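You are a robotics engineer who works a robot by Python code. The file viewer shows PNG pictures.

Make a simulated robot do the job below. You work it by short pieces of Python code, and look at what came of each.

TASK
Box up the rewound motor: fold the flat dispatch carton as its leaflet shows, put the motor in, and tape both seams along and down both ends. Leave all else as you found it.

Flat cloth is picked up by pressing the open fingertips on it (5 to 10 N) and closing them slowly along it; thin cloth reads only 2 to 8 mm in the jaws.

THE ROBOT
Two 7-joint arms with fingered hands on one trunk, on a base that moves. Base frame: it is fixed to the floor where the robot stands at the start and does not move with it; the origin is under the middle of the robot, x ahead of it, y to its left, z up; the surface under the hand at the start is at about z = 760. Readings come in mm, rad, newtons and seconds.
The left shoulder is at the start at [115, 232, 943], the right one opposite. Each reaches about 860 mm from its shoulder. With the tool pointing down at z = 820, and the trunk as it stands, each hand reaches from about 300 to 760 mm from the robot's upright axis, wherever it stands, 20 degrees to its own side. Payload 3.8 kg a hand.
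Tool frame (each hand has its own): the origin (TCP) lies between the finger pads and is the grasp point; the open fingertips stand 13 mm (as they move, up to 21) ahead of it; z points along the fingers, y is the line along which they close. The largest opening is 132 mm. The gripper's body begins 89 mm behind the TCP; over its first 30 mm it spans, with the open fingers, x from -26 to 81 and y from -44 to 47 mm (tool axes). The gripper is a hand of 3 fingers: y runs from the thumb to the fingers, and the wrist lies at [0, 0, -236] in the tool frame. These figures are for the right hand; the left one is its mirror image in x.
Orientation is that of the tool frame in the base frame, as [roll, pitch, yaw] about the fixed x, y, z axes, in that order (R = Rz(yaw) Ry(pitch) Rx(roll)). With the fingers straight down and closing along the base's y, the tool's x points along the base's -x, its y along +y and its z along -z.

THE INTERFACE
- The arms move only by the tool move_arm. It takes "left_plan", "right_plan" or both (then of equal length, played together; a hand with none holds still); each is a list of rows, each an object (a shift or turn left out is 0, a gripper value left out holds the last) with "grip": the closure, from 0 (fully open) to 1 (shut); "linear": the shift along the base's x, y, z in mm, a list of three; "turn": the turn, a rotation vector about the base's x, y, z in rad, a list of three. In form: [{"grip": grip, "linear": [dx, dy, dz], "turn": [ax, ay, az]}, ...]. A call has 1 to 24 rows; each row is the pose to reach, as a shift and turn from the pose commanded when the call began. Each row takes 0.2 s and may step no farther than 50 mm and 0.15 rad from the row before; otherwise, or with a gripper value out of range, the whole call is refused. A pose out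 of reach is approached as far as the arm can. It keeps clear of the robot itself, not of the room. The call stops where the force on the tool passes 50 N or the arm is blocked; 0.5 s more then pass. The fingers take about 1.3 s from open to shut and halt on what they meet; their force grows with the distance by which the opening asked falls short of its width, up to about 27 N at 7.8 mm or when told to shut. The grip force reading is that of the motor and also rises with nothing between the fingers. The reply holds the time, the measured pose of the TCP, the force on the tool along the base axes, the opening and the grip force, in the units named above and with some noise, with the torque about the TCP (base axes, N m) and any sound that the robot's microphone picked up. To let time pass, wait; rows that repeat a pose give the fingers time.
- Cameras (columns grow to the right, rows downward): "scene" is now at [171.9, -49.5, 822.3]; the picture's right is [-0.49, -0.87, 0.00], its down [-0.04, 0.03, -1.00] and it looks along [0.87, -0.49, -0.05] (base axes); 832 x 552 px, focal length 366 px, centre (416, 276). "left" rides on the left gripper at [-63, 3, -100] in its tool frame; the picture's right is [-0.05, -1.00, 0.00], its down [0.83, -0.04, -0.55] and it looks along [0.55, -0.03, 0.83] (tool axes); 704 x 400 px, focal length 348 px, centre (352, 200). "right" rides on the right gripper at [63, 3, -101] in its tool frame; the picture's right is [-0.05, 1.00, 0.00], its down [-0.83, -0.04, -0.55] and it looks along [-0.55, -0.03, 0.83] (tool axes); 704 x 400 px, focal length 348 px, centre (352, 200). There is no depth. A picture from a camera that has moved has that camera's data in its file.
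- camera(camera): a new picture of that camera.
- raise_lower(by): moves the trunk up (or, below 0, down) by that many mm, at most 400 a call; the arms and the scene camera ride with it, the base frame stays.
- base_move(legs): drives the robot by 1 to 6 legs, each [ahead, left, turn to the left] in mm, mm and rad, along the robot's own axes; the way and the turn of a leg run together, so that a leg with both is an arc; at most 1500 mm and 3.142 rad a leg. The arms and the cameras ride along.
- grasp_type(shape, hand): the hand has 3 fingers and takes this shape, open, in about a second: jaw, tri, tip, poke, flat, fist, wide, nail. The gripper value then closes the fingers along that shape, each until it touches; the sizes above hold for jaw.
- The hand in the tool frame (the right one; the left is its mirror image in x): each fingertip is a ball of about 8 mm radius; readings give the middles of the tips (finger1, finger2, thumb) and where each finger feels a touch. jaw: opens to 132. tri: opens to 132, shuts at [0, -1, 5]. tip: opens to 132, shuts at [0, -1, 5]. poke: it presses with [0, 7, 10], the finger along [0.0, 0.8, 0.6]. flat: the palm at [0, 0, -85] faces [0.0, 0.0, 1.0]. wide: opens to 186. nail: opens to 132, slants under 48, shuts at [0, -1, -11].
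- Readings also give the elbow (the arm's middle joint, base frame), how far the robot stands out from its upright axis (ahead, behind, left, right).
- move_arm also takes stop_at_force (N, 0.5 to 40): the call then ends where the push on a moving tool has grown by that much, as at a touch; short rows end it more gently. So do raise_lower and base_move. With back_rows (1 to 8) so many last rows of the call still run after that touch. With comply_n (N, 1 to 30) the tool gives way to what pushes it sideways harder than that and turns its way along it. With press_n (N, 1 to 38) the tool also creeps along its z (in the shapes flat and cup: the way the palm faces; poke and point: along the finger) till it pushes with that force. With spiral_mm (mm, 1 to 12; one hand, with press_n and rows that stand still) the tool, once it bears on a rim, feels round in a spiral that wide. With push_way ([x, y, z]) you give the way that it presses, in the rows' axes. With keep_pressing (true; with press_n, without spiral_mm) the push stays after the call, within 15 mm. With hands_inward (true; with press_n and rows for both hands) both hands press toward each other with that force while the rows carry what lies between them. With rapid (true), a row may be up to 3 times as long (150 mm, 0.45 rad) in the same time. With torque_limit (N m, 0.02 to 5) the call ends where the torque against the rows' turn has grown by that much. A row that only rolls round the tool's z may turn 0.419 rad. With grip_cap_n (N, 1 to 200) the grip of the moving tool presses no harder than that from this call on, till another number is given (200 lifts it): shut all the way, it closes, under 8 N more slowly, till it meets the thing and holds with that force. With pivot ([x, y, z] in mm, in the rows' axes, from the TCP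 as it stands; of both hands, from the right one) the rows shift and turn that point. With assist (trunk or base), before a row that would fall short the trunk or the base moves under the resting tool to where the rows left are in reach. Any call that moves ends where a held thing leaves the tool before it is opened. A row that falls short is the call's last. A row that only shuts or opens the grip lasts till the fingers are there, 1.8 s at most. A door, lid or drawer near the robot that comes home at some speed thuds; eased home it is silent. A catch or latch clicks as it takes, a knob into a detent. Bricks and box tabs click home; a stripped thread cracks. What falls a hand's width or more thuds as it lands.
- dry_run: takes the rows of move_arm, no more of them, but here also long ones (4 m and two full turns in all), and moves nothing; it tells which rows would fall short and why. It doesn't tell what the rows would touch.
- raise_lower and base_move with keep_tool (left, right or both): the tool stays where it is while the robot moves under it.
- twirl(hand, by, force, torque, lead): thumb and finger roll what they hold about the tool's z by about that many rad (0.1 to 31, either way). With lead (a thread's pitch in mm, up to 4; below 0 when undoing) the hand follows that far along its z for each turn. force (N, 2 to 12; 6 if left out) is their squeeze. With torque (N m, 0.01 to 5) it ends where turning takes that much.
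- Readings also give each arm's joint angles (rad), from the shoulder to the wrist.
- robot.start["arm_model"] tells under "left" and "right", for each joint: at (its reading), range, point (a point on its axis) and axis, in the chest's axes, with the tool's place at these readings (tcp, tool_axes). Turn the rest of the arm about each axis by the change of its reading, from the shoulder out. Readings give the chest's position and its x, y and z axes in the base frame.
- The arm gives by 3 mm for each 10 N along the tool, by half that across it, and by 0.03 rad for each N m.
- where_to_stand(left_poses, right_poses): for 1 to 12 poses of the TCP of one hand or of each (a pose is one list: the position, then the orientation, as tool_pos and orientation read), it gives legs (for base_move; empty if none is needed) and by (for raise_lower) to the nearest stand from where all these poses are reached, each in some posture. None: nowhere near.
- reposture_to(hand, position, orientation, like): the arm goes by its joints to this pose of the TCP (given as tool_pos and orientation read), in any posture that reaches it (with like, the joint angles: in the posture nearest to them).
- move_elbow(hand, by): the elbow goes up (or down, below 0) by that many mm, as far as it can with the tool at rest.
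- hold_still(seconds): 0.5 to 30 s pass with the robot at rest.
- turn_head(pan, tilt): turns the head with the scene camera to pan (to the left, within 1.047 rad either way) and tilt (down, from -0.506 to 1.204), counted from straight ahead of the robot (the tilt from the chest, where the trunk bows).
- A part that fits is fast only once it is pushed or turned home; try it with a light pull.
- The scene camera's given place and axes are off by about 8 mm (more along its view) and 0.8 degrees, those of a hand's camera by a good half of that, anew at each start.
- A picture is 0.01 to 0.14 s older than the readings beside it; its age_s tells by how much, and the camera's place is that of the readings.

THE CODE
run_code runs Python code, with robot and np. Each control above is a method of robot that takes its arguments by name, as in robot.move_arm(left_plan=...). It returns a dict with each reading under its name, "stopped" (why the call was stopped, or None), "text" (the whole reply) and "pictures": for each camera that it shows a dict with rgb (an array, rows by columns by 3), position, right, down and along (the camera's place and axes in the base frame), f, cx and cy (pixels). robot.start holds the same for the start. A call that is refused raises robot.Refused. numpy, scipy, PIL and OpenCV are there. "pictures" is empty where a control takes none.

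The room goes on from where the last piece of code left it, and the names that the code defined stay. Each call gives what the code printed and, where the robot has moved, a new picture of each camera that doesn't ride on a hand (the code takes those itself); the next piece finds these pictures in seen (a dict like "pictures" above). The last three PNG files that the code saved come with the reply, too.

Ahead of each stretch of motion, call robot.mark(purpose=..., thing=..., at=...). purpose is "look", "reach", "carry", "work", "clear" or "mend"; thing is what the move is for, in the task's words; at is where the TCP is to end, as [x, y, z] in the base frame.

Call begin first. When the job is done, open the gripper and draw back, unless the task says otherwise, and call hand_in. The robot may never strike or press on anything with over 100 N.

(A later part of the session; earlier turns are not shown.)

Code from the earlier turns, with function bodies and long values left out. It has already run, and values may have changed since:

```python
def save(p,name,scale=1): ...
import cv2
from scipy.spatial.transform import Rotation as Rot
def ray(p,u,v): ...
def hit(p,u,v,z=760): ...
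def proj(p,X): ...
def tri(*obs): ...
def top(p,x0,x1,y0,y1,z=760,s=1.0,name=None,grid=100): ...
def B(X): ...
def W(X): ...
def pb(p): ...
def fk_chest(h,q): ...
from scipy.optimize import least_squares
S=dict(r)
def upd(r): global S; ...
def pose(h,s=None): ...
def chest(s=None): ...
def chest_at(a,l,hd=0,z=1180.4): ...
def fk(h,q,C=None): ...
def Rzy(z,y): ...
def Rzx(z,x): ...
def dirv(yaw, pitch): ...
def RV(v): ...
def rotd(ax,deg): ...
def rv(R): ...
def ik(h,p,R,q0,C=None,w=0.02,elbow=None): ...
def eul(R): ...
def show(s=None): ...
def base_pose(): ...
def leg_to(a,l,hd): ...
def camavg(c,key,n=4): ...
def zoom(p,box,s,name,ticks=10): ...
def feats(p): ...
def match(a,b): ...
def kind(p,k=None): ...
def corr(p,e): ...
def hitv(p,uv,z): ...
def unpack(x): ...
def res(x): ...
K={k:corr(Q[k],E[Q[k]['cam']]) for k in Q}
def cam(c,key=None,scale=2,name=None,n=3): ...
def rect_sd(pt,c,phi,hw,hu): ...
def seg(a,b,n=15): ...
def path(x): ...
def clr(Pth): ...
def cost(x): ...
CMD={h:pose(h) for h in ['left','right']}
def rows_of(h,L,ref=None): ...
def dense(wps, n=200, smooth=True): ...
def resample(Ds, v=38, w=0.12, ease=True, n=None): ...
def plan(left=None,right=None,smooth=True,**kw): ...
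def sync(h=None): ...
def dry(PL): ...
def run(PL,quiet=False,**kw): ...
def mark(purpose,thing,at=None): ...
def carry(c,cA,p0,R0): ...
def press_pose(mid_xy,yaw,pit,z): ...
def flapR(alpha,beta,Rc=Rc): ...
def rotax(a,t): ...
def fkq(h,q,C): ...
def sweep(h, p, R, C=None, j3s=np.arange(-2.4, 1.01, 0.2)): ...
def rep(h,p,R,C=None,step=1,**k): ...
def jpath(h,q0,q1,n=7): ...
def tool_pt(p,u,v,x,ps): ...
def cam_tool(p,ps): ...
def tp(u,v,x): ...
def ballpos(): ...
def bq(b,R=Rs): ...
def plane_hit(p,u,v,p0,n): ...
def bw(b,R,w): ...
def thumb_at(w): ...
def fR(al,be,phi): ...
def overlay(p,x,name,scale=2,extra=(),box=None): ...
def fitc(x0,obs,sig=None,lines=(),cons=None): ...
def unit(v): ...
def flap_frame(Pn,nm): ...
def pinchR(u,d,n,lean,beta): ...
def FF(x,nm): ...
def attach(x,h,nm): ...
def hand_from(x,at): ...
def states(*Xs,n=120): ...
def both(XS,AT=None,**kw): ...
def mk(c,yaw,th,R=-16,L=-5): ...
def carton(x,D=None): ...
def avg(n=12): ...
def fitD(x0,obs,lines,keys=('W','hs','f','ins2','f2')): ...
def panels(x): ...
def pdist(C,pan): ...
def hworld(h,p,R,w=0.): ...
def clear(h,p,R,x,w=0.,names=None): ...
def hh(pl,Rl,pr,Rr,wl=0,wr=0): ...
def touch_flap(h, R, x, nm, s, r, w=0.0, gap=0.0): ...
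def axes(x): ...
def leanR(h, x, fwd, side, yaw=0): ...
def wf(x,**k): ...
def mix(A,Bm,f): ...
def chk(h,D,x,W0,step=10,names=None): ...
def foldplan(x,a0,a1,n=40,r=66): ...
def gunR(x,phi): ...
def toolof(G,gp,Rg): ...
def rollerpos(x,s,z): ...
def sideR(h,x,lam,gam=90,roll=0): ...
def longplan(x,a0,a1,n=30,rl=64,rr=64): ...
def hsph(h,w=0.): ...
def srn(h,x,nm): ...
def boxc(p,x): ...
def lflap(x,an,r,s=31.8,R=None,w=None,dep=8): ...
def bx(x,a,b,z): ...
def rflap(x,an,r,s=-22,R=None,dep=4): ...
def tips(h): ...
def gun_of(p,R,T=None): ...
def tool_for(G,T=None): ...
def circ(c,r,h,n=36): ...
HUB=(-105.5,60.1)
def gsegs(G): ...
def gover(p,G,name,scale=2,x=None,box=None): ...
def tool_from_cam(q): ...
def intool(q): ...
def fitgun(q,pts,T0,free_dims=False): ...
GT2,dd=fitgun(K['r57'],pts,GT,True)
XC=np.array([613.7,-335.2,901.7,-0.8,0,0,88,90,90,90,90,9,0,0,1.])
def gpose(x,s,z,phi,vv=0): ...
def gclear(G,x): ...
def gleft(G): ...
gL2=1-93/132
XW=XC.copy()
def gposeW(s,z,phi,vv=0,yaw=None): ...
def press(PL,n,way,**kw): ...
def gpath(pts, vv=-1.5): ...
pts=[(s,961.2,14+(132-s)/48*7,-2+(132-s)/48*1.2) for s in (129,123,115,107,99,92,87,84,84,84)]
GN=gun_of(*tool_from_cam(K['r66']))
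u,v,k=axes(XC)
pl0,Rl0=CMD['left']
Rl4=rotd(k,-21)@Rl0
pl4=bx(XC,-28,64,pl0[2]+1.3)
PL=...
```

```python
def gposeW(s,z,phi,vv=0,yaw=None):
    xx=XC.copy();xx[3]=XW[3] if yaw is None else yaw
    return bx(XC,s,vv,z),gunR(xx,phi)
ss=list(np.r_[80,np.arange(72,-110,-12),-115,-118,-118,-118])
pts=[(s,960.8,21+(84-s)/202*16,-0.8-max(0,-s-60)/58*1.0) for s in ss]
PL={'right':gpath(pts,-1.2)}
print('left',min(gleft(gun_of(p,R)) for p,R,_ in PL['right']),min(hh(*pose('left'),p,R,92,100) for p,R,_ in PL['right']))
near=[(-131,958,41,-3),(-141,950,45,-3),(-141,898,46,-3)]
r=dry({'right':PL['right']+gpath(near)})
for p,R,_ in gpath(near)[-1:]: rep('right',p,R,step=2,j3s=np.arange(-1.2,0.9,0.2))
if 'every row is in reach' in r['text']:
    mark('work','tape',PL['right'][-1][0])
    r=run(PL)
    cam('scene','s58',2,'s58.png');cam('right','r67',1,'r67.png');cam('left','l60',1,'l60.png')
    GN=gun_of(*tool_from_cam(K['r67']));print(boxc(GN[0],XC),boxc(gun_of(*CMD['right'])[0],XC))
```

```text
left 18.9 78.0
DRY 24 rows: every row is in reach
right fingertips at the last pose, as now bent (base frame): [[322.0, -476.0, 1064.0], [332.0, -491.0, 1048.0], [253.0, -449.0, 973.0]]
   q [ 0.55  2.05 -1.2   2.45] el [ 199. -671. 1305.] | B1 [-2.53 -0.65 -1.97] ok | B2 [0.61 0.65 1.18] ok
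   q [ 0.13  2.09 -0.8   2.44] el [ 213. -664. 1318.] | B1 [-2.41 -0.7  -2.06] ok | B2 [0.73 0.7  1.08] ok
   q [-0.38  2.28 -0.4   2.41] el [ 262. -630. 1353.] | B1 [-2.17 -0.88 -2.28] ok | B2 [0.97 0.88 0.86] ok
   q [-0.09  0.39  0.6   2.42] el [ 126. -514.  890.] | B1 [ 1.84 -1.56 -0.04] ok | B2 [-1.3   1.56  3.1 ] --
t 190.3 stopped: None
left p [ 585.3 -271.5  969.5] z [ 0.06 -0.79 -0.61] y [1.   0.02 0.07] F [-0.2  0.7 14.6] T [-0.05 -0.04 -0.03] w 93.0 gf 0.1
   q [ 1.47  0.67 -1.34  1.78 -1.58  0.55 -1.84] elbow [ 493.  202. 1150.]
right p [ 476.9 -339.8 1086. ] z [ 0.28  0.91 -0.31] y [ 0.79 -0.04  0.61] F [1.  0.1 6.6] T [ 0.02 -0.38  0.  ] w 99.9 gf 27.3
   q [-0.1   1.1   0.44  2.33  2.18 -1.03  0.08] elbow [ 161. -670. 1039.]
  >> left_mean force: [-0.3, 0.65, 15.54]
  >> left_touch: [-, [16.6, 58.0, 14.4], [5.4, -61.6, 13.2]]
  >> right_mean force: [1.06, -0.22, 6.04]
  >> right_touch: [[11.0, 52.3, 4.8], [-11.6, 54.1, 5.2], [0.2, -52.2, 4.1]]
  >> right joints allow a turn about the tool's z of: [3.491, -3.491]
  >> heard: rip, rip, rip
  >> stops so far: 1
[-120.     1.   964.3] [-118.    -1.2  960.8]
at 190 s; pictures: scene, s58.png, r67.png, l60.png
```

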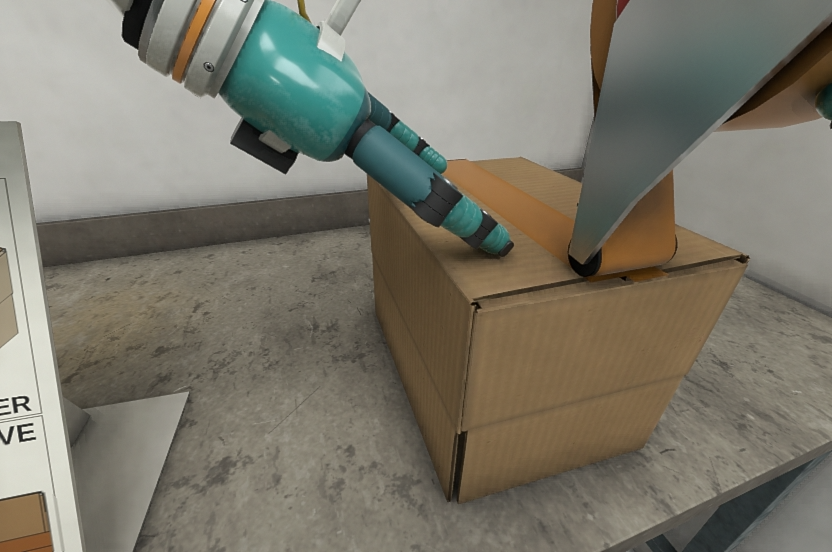

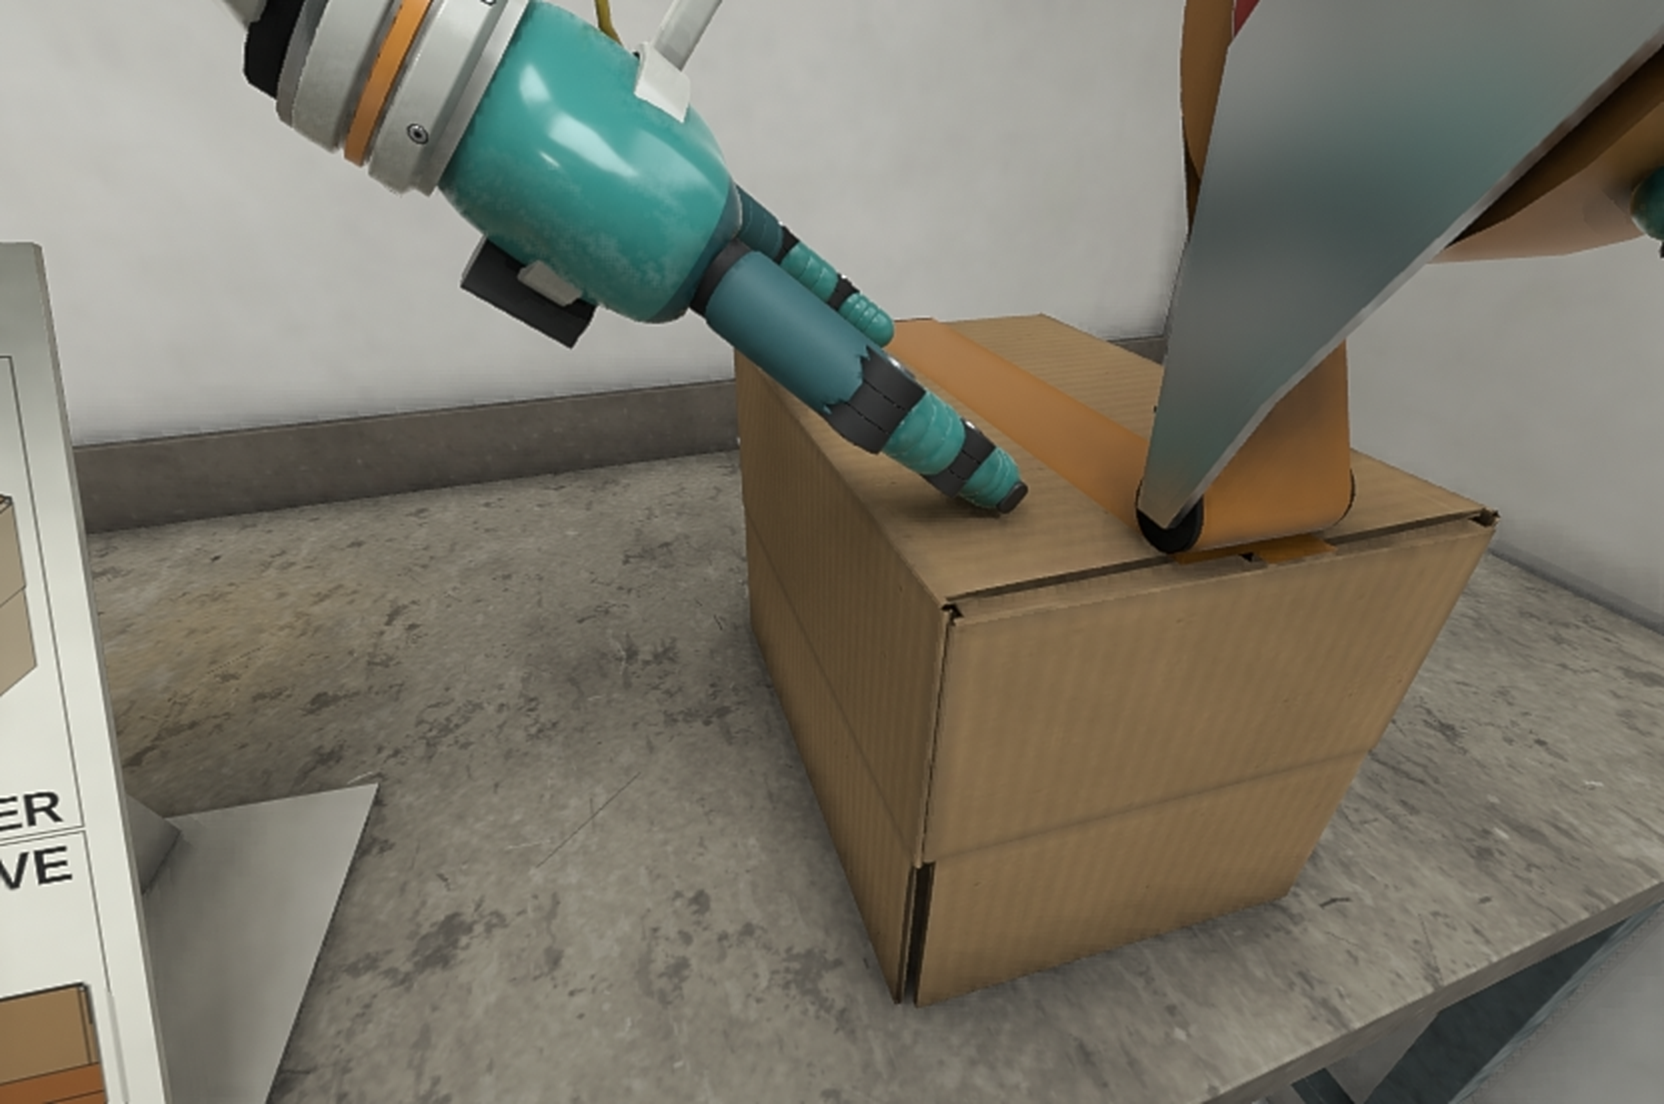

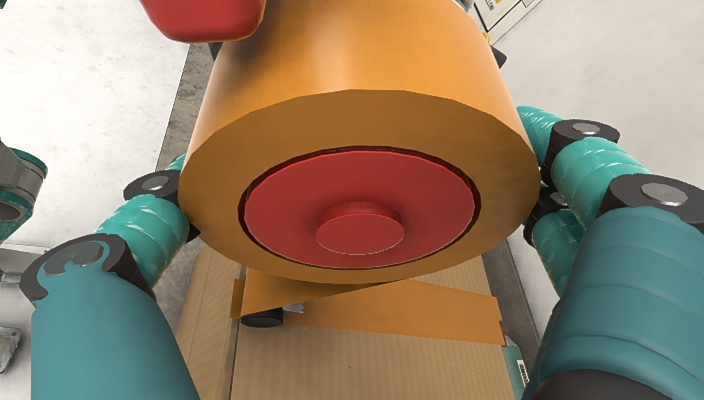

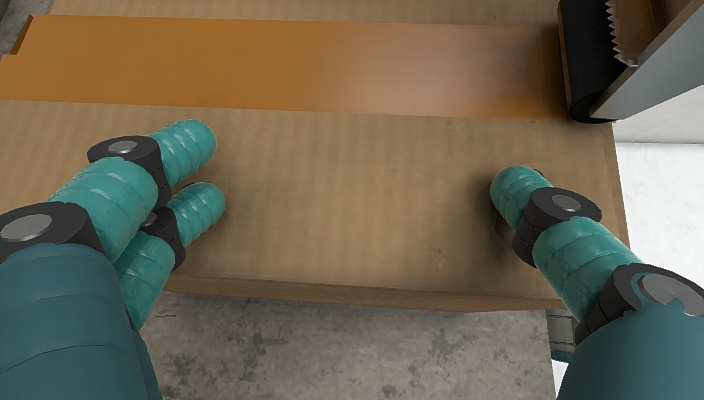

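```python
pts=[(-122,960.8,38,-2),(-126.5,960.8,39.5,-2.2)]
for a in (18,36,54,72,90):
    rr=10.3-2.0*a/90;pts.append((-126.5-rr*np.sin(np.radians(a)),950.5+rr*np.cos(np.radians(a)),39.5+a/90*6,-2.2-a/90*.8))
pts+=[(-134.8,946,46.5,-3),(-134.8,941,47,-3)]+[(-134.8,938,47,-3)]*3
PL={'right':gpath(pts,-1.2)}
r=dry(PL)
mark('work','tape',PL['right'][-1][0])
r=run(PL)
cam('scene','s59',2,'s59.png');cam('right','r68',1,False)
GN=gun_of(*tool_from_cam(K['r68']));print(boxc(GN[0],XC),boxc(gun_of(*CMD['right'])[0],XC))
```

```text
DRY 12 rows: every row is in reach
right fingertips at the last pose, as now bent (base frame): [[325.0, -477.0, 1104.0], [336.0, -492.0, 1088.0], [258.0, -451.0, 1012.0]]
t 193.0 stopped: None
left p [ 586.8 -270.2  970.9] z [ 0.07 -0.79 -0.61] y [1.   0.03 0.08] F [ 0.8  1.4 15.2] T [-0.05 -0.04 -0.12] w 93.9 gf 0.1
   q [ 1.47  0.67 -1.34  1.78 -1.58  0.55 -1.83] elbow [ 493.  201. 1149.]
right p [ 434.1 -338.2 1062.3] z [ 0.34  0.9  -0.26] y [ 0.68 -0.05  0.73] F [-10.5  -0.9  20.6] T [ 0.09 -0.09 -0.04] w 98.6 gf 26.9
   q [-0.29  0.9   0.53  2.46  2.1  -1.05 -0.11] elbow [  97. -639. 1002.]
  >> left_mean force: [1.37, 1.23, 15.89]
  >> left_touch: [-, [15.8, 58.8, 13.9], [4.3, -61.2, 13.3]]
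  >> right_mean force: [-9.93, 1.73, 19.49]
  >> right_touch: [[12.3, 54.5, 5.3], [-11.8, 53.9, 4.9], [0.4, -52.7, 3.7]]
  >> right joints allow a turn about the tool's z of: [3.84, -3.142]
  >> heard: rip
  >> stops so far: 1
[-143.4    1.   945. ] [-134.8   -1.2  938. ]
at 193 s; pictures: scene, s59.png
```

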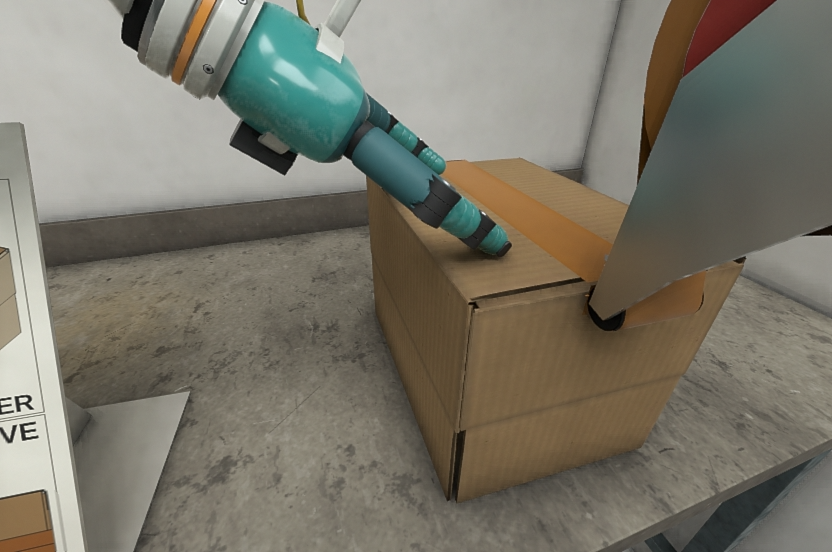

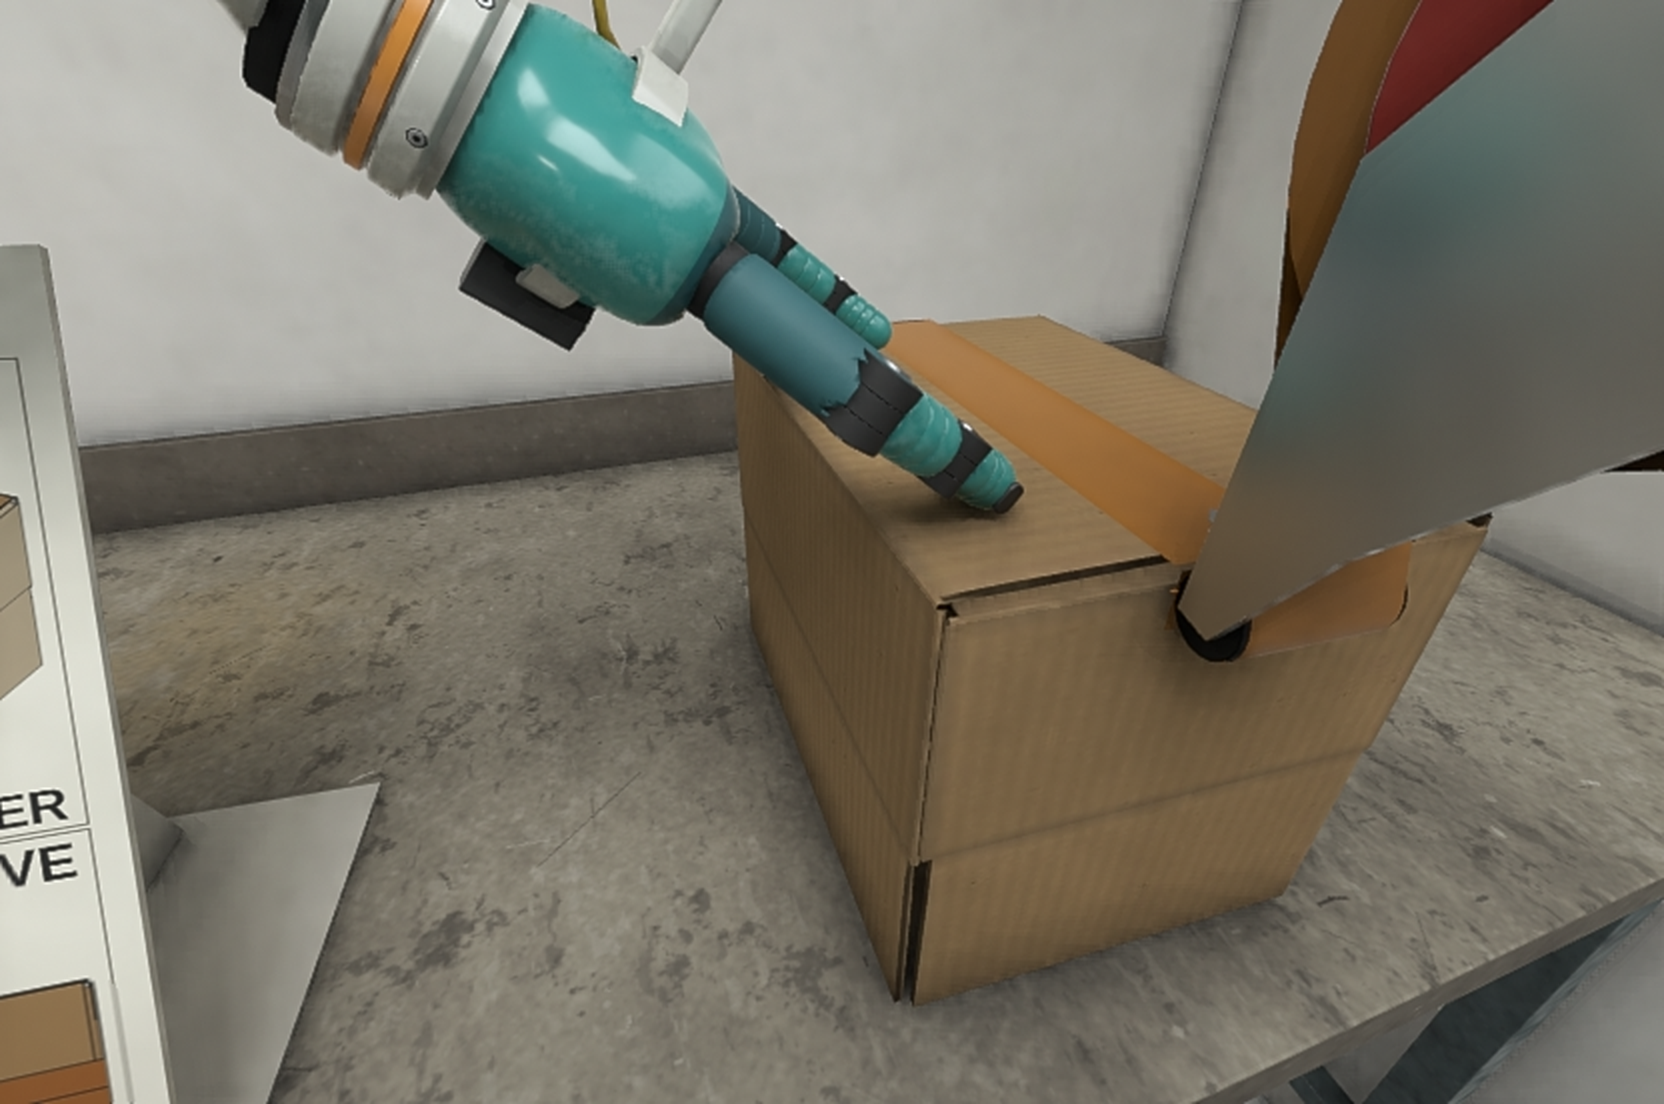

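```python
cam('left','l61',1,False)
gover(K['s59'],GN,'o1.png',5,XC,box=(540,200,760,360));gover(K['r68'],GN,'o2.png',4,None,box=(150,220,450,400));zoom(K['l61'],(520,0,704,160),5,'o3.png',0)
```

```text
at 193 s; pictures: o1.png, o2.png, o3.png
```

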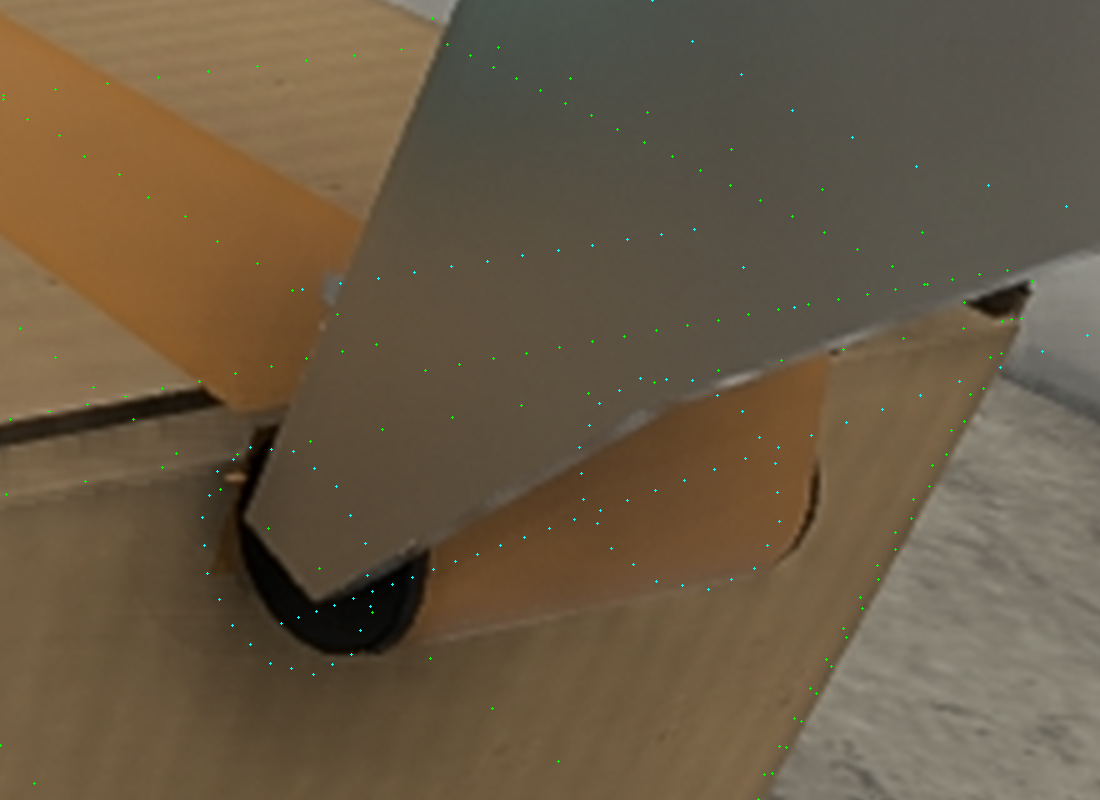

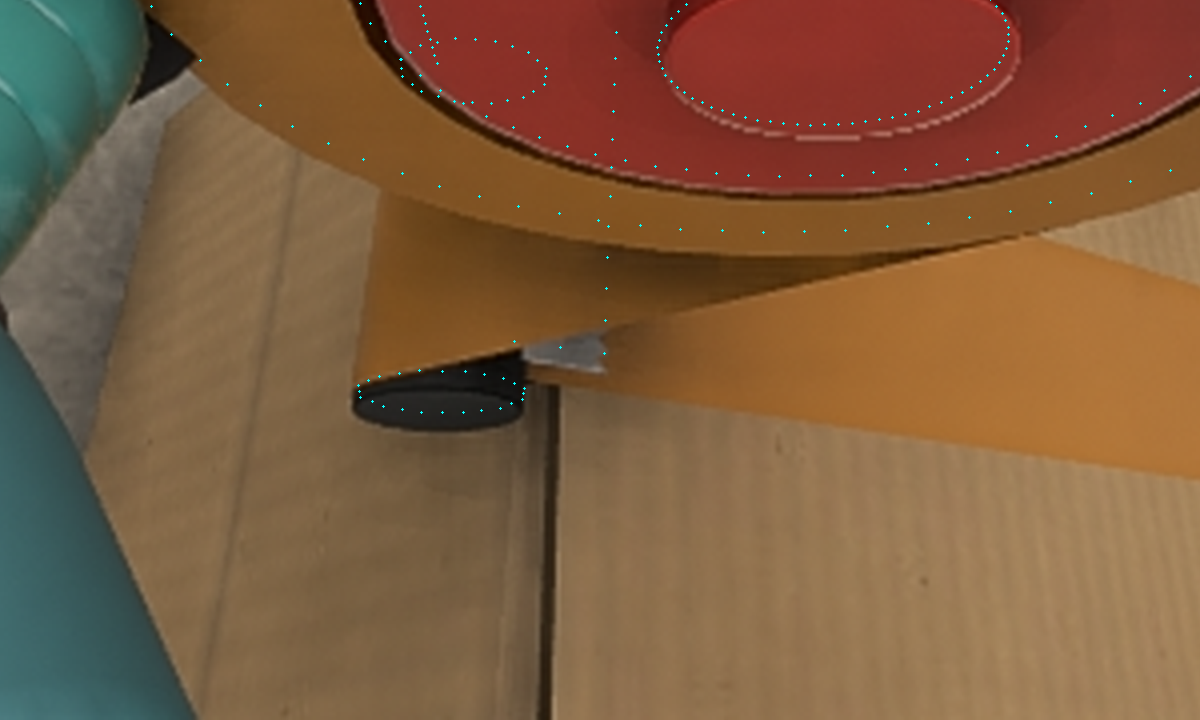

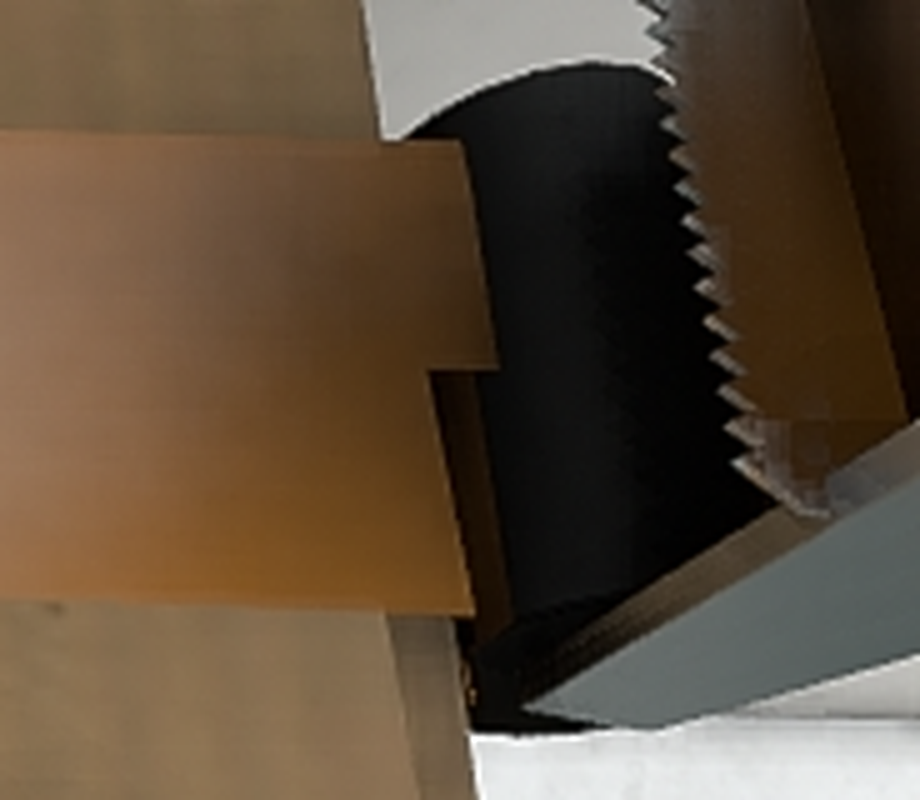

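```python
PL={'right':gpath([(-137,943,47,-3),(-140,948,47,-3),(-141.5,950,47,-3),(-141.5,950,47,-3),(-141.5,950,47,-3)],-1.2)}
mark('mend','tape',PL['right'][-1][0])
r=run(PL)
cam('right','r69',1,False);GN=gun_of(*tool_from_cam(K['r69']));print(boxc(GN[0],XC));gover(K['r69'],GN,'o2.png',4,None,box=(150,220,450,400))
```

```text
t 195.0 stopped: None
left p [ 586.4 -271.2  971.1] z [ 0.07 -0.79 -0.61] y [1.   0.03 0.08] F [ 0.2 -0.  15.4] T [-0.01 -0.1   0.01] w 93.6 gf 0.2
   q [ 1.47  0.67 -1.34  1.79 -1.58  0.55 -1.83] elbow [ 493.  201. 1149.]
right p [ 432.7 -337.6 1066.9] z [ 0.34  0.9  -0.27] y [ 0.68 -0.04  0.73] F [ 0.2  0.6 -4. ] T [-0.04 -0.03  0.  ] w 98.3 gf 27.0
   q [-0.3   0.91  0.56  2.48  2.11 -1.05 -0.09] elbow [  96. -639. 1007.]
  >> left_mean force: [-0.2, 0.49, 14.49]
  >> left_touch: [-, [16.2, 58.1, 14.5], [5.1, -62.0, 13.5]]
  >> right_mean force: [-0.1, -0.07, -4.14]
  >> right_touch: [[11.9, 53.4, 4.7], [-10.6, 53.0, 6.0], [0.2, -52.5, 3.7]]
  >> right joints allow a turn about the tool's z of: [3.84, -3.316]
  >> stops so far: 1
[-145.3    0.3  948.8]
at 195 s; pictures: scene, o2.png
```

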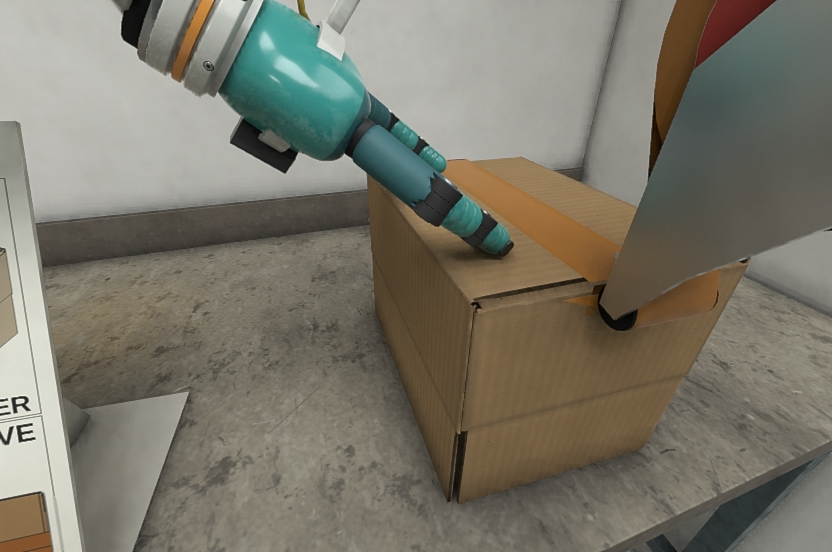

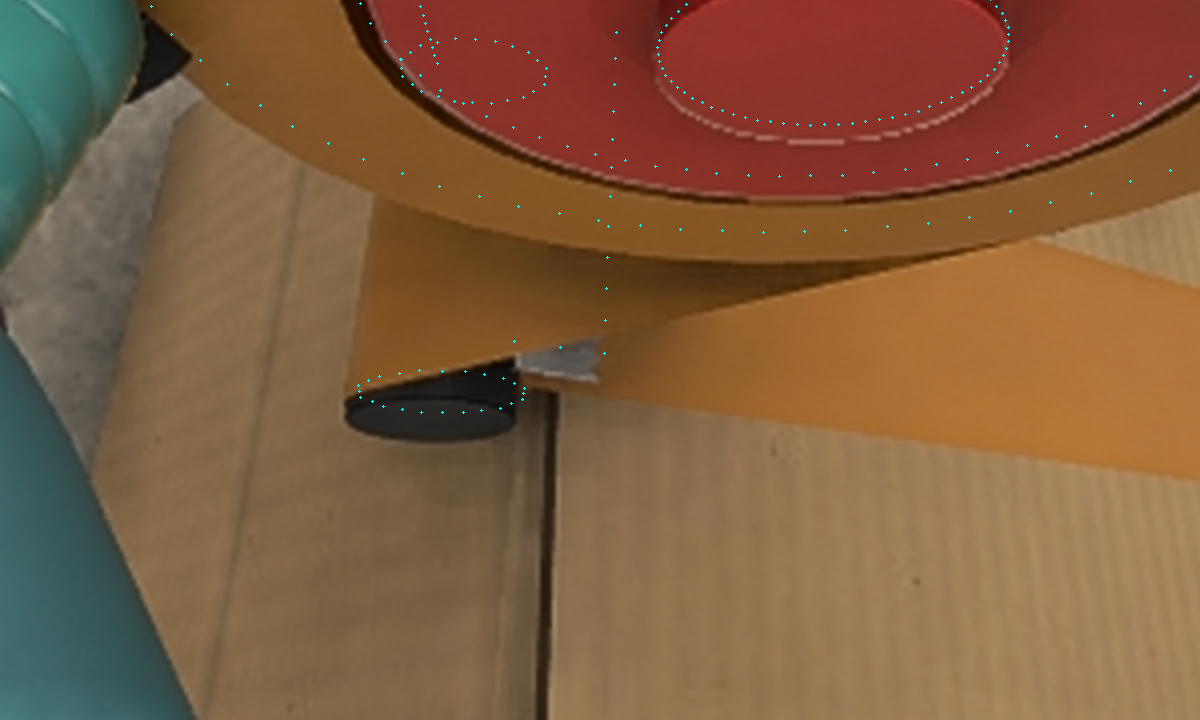

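```python
def darkfit(q,box=(225,300,300,345)):
    im=q['rgb'][box[1]:box[3],box[0]:box[2]].astype(int);m=(im.max(2)<62)&(np.abs(im[...,0]-im[...,2])<14)
    n,lab,st,ce=cv2.connectedComponentsWithStats(m.astype(np.uint8));i=1+st[1:,4].argmax();x,y,w,h,_=st[i]
    return box[0]+x,box[0]+x+w,box[1]+y+h
def redfit(q):
    im=q['rgb'].astype(float);m=(im[...,0]>1.9*im[...,1])&(im[...,0]>60)&(im[...,1]<1.25*im[...,2]+6);m[:120]=0;m[300:]=0;m[:,:200]=0;m[:,520:]=0
    m=cv2.morphologyEx(m.astype(np.uint8),cv2.MORPH_CLOSE,np.ones((5,5),np.uint8));c=max(cv2.findContours(m,cv2.RETR_EXTERNAL,cv2.CHAIN_APPROX_NONE)[0],key=len);e=cv2.fitEllipse(cv2.convexHull(c));return np.round([e[0][0],e[0][1],e[1][0],e[1][1],e[2]],1)
for k_ in ('r57','r58','r61','r66','r67','r68','r69'): print(k_,darkfit(K[k_]),redfit(K[k_]))
def regun(q,ref='r57',T0=None):
    # change of the gun's seat against the reference picture
    T0=T0 or GT2;qi=intool(q)
    def feats(T):
        a=proj(qi,circ((0,0),12.5,25.9,90)@T[1].T+T[0]);b=proj(qi,circ(HUB,36.5,25.6,90)@T[1].T+T[0]);e=cv2.fitEllipse(b.astype(np.float32))
        return np.array([a[:,0].min(),a[:,0].max(),a[:,1].max(),e[0][0],e[0][1],min(e[1]),max(e[1])])
    def meas(q): e=redfit(q);return np.r_[darkfit(q),e[0],e[1],min(e[2:4]),max(e[2:4])]
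    tgt=feats(T0)+meas(q)-meas(K[ref]);hub=T0[0]+T0[1]@np.r_[HUB,0]
    def mkT(z): Q=RV(z[3:]/100);return hub+z[:3]+Q@(T0[0]-hub),Q@T0[1]
    s=least_squares(lambda z:np.r_[feats(mkT(z))-tgt,z[:3]/2,z[3:]/8],np.zeros(6),diff_step=None,jac='3-point',x_scale=1,method='trf') if 0 else None
    z=np.zeros(6)
    for it in range(6):
        f=lambda z:np.r_[feats(mkT(z))-tgt,z[:3]/2,z[3:]/8];f0=f(z);J=np.stack([(f(z+0.3*np.eye(6)[i])-f0)/0.3 for i in range(6)],1);z=z-np.linalg.lstsq(J,f0,rcond=None)[0]
    T=mkT(z);print('seat',z.round(1),'res',f(z)[:7].round(1),'roller',T[0].round(1));return T
T69=regun(K['r69']);G=gun_of(*tool_from_cam(K['r69']),T69);print(boxc(G[0],XC),Rot.from_matrix(gposeW(0,0,47)[1].T@G[1]).as_rotvec(degrees=True))
gover(K['s59'],gun_of(*tool_from_cam(K['r68']),regun(K['r68'])),'o1.png',4,None,box=(540,200,760,360))
```

```text
r57 (np.int32(238), np.int32(283), np.int32(324)) [357.3 207.7 117.3 228.5  87.6]
r58 (np.int32(237), np.int32(288), np.int32(330)) [356.7 208.5 115.9 229.8  87.9]
r61 (np.int32(242), np.int32(293), np.int32(345)) [358.1 207.9 118.6 229.9  87.5]
r66 (np.int32(241), np.int32(286), np.int32(326)) [357.4 208.1 117.7 229.8  87.8]
r67 (np.int32(242), np.int32(284), np.int32(327)) [358.7 206.9 120.2 232.2  87.2]
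r68 (np.int32(239), np.int32(281), np.int32(327)) [359.6 206.5 121.3 233.3  86.8]
r69 (np.int32(237), np.int32(280), np.int32(330)) [356.7 207.3 122.1 232.   86.9]
seat [ 0.4 -0.4 -1.1  1.5 -1.6 -0.4] res [-1.3  1.5 -0.2 -0.   0.1  0.1 -0.3] roller [-97.8 -61.8  43.8]
[-146.7   -3.1  949. ] [-1.542 -0.901 -0.679]
seat [ 1.1  0.6 -1.5  0.5 -0.8 -0. ] res [-1.7  1.9 -0.2 -0.1  0.2  0.1 -0.4] roller [-96.6 -60.7  44.9]
at 195 s; pictures: o1.png
```

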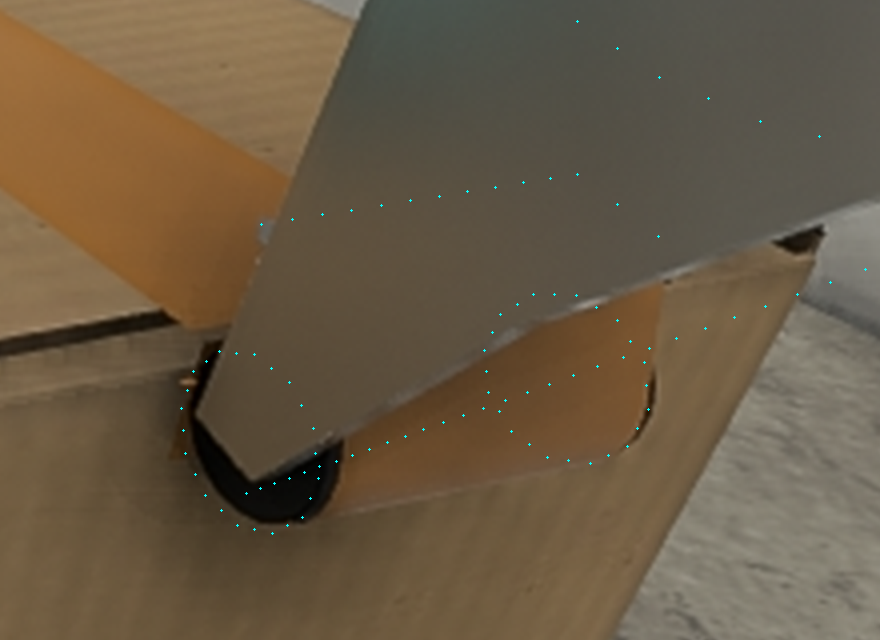

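```python
GT=T69;bp,hd=base_pose()
Lc=(CMD['left'][0].copy(),CMD['left'][1].copy());Rc=(CMD['right'][0].copy(),CMD['right'][1].copy())
C2=chest_at(bp[0]-130,bp[1],hd,1178)
for ph,z in ((47,950),(80,950),(80,900)):
    p,R=tool_for(gposeW(-139,z,ph));q,e=ik('right',p,R,np.array([0.3,1.,0.1,2,2.1,-1.1,-.3]),C2);print(ph,z,q.round(2),round(e,1),fk('right',q,C2)[2][3].round(0))
q,e=ik('left',*Lc,np.array(S['left_joint angles']),C2);print(q.round(2),e,fk('left',q,C2)[2][3].round(0))
mark('mend','tape gun',Rc[0])
r=upd(robot.base_move(legs=[leg_to(bp[0]-130,bp[1],hd)],keep_tool='both'));show();print(base_pose(),Lc[0],Rc[0])
cam('scene','s60',2,'s60.png');cam('right','r70',1,False);T70=regun(K['r70']);G=gun_of(*tool_from_cam(K['r70']),T70);print(boxc(G[0],XC))
```

```text
47 950 [ 0.16  1.03  0.18  2.12  2.07 -0.97 -0.11] 0.0 [  96. -652. 1013.]
80 950 [-0.09  0.56  0.36  2.25  1.95 -1.11 -0.8 ] 0.0 [   7. -557.  909.]
80 900 [-0.16  0.59  0.24  2.15  2.02 -1.05 -1.02] 0.0 [ -13. -563.  917.]
[ 1.52  0.49 -1.29  1.17 -1.05  0.73 -2.5 ] 0.015239020029231623 [ 380.  142. 1143.]
t 198.4 stopped: None
left p [ 585.1 -271.5  969.4] z [ 0.06 -0.79 -0.61] y [1.   0.02 0.07] F [-1.2  0.6 14.4] T [-0.05 -0.16 -0.11] w 93.2 gf 0.1
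   q [ 1.44  0.45 -1.15  1.14 -1.18  0.82 -2.48] elbow [ 373.  135. 1127.]
right p [ 431.3 -338.3 1065.7] z [ 0.34  0.9  -0.27] y [ 0.69 -0.04  0.72] F [ 0.1  1.1 -4.4] T [-0.01 -0.09 -0.02] w 98.3 gf 27.1
   q [ 0.17  1.02  0.19  2.12  2.04 -1.02 -0.09] elbow [  99. -650. 1015.]
  >> left_touch: [-, [16.1, 58.1, 13.3], [5.0, -60.5, 13.8]]
  >> right_touch: [[12.4, 52.9, 4.4], [-11.9, 52.9, 6.4], [0.1, -53.0, 4.3]]
  >> stops so far: 1
(array([  35.214, -129.416]), 0.008000000000000007) [ 586.596 -270.815  963.664] [ 434.052 -338.115 1068.301]
seat [ 0.4 -0.3 -1.1  1.  -1.8 -0.7] res [-1.3  1.4 -0.2 -0.   0.1  0.1 -0.2] roller [-98.1 -61.2  44. ]
[-145.7   -5.5  947.8]
at 198 s; pictures: scene, s60.png
```

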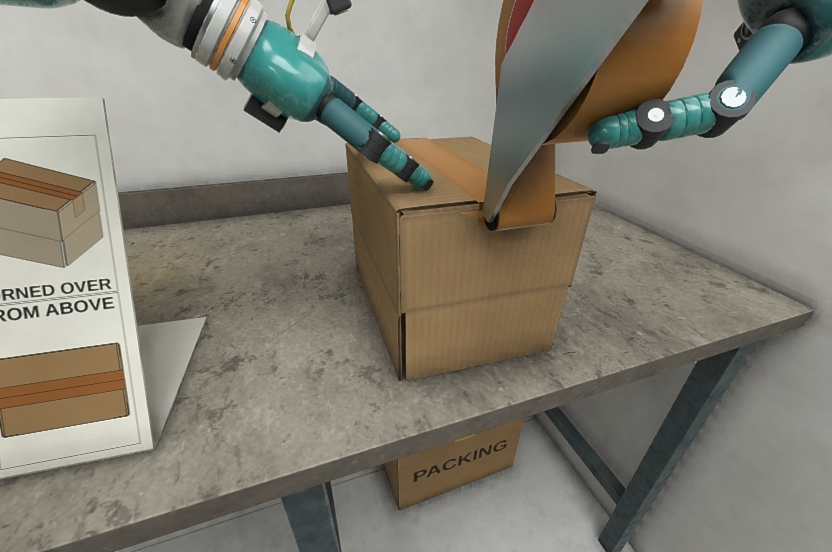

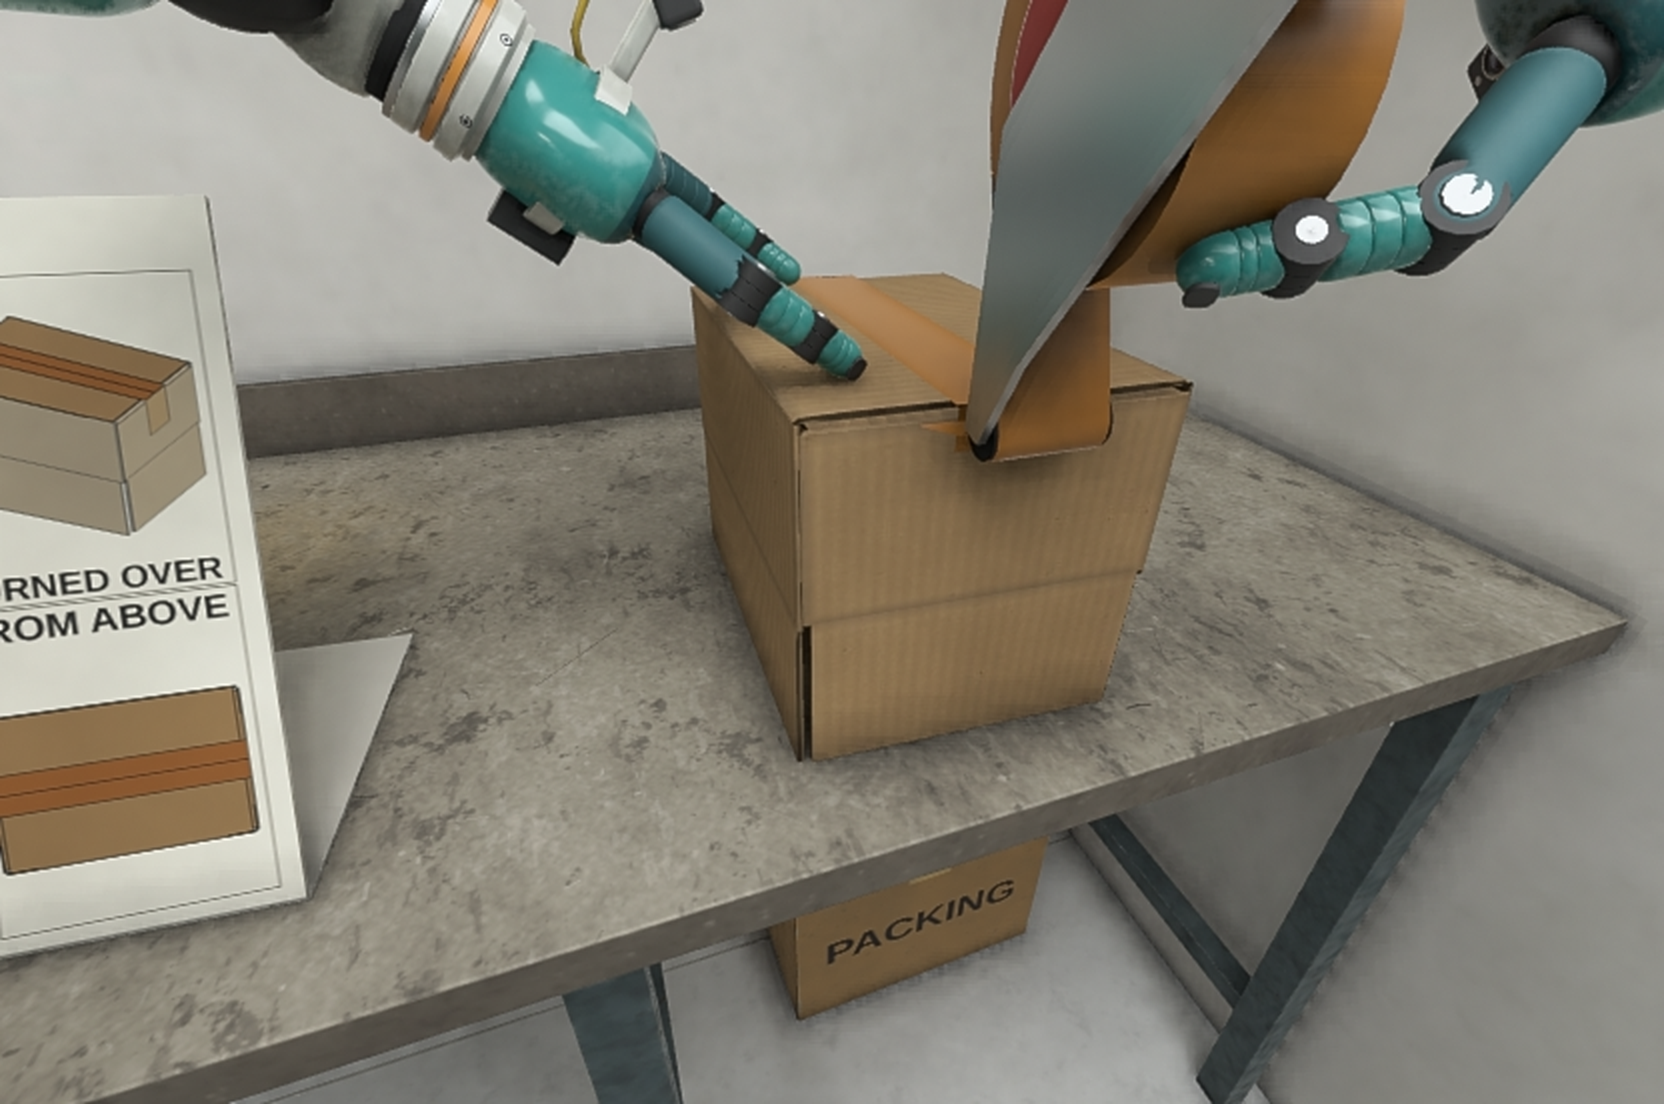

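```python
import inspect
qr=cam('right','r100',2,'r.png');ql=cam('left','l100',2,'l.png');qs=cam('scene','s100',2,'s.png')
show()
```

```text
t 198.4 stopped: None
left p [ 585.1 -271.5  969.4] z [ 0.06 -0.79 -0.61] y [1.   0.02 0.07] F [-1.2  0.6 14.4] T [-0.05 -0.16 -0.11] w 93.2 gf 0.1
   q [ 1.44  0.45 -1.15  1.14 -1.18  0.82 -2.48] elbow [ 373.  135. 1127.]
right p [ 431.3 -338.3 1065.7] z [ 0.34  0.9  -0.27] y [ 0.69 -0.04  0.72] F [ 0.1  1.1 -4.4] T [-0.01 -0.09 -0.02] w 98.3 gf 27.1
   q [ 0.17  1.02  0.19  2.12  2.04 -1.02 -0.09] elbow [  99. -650. 1015.]
  >> left_touch: [-, [16.1, 58.1, 13.3], [5.0, -60.5, 13.8]]
  >> right_touch: [[12.4, 52.9, 4.4], [-11.9, 52.9, 6.4], [0.1, -53.0, 4.3]]
  >> stops so far: 1
at 198 s; pictures: r.png, l.png, s.png
```

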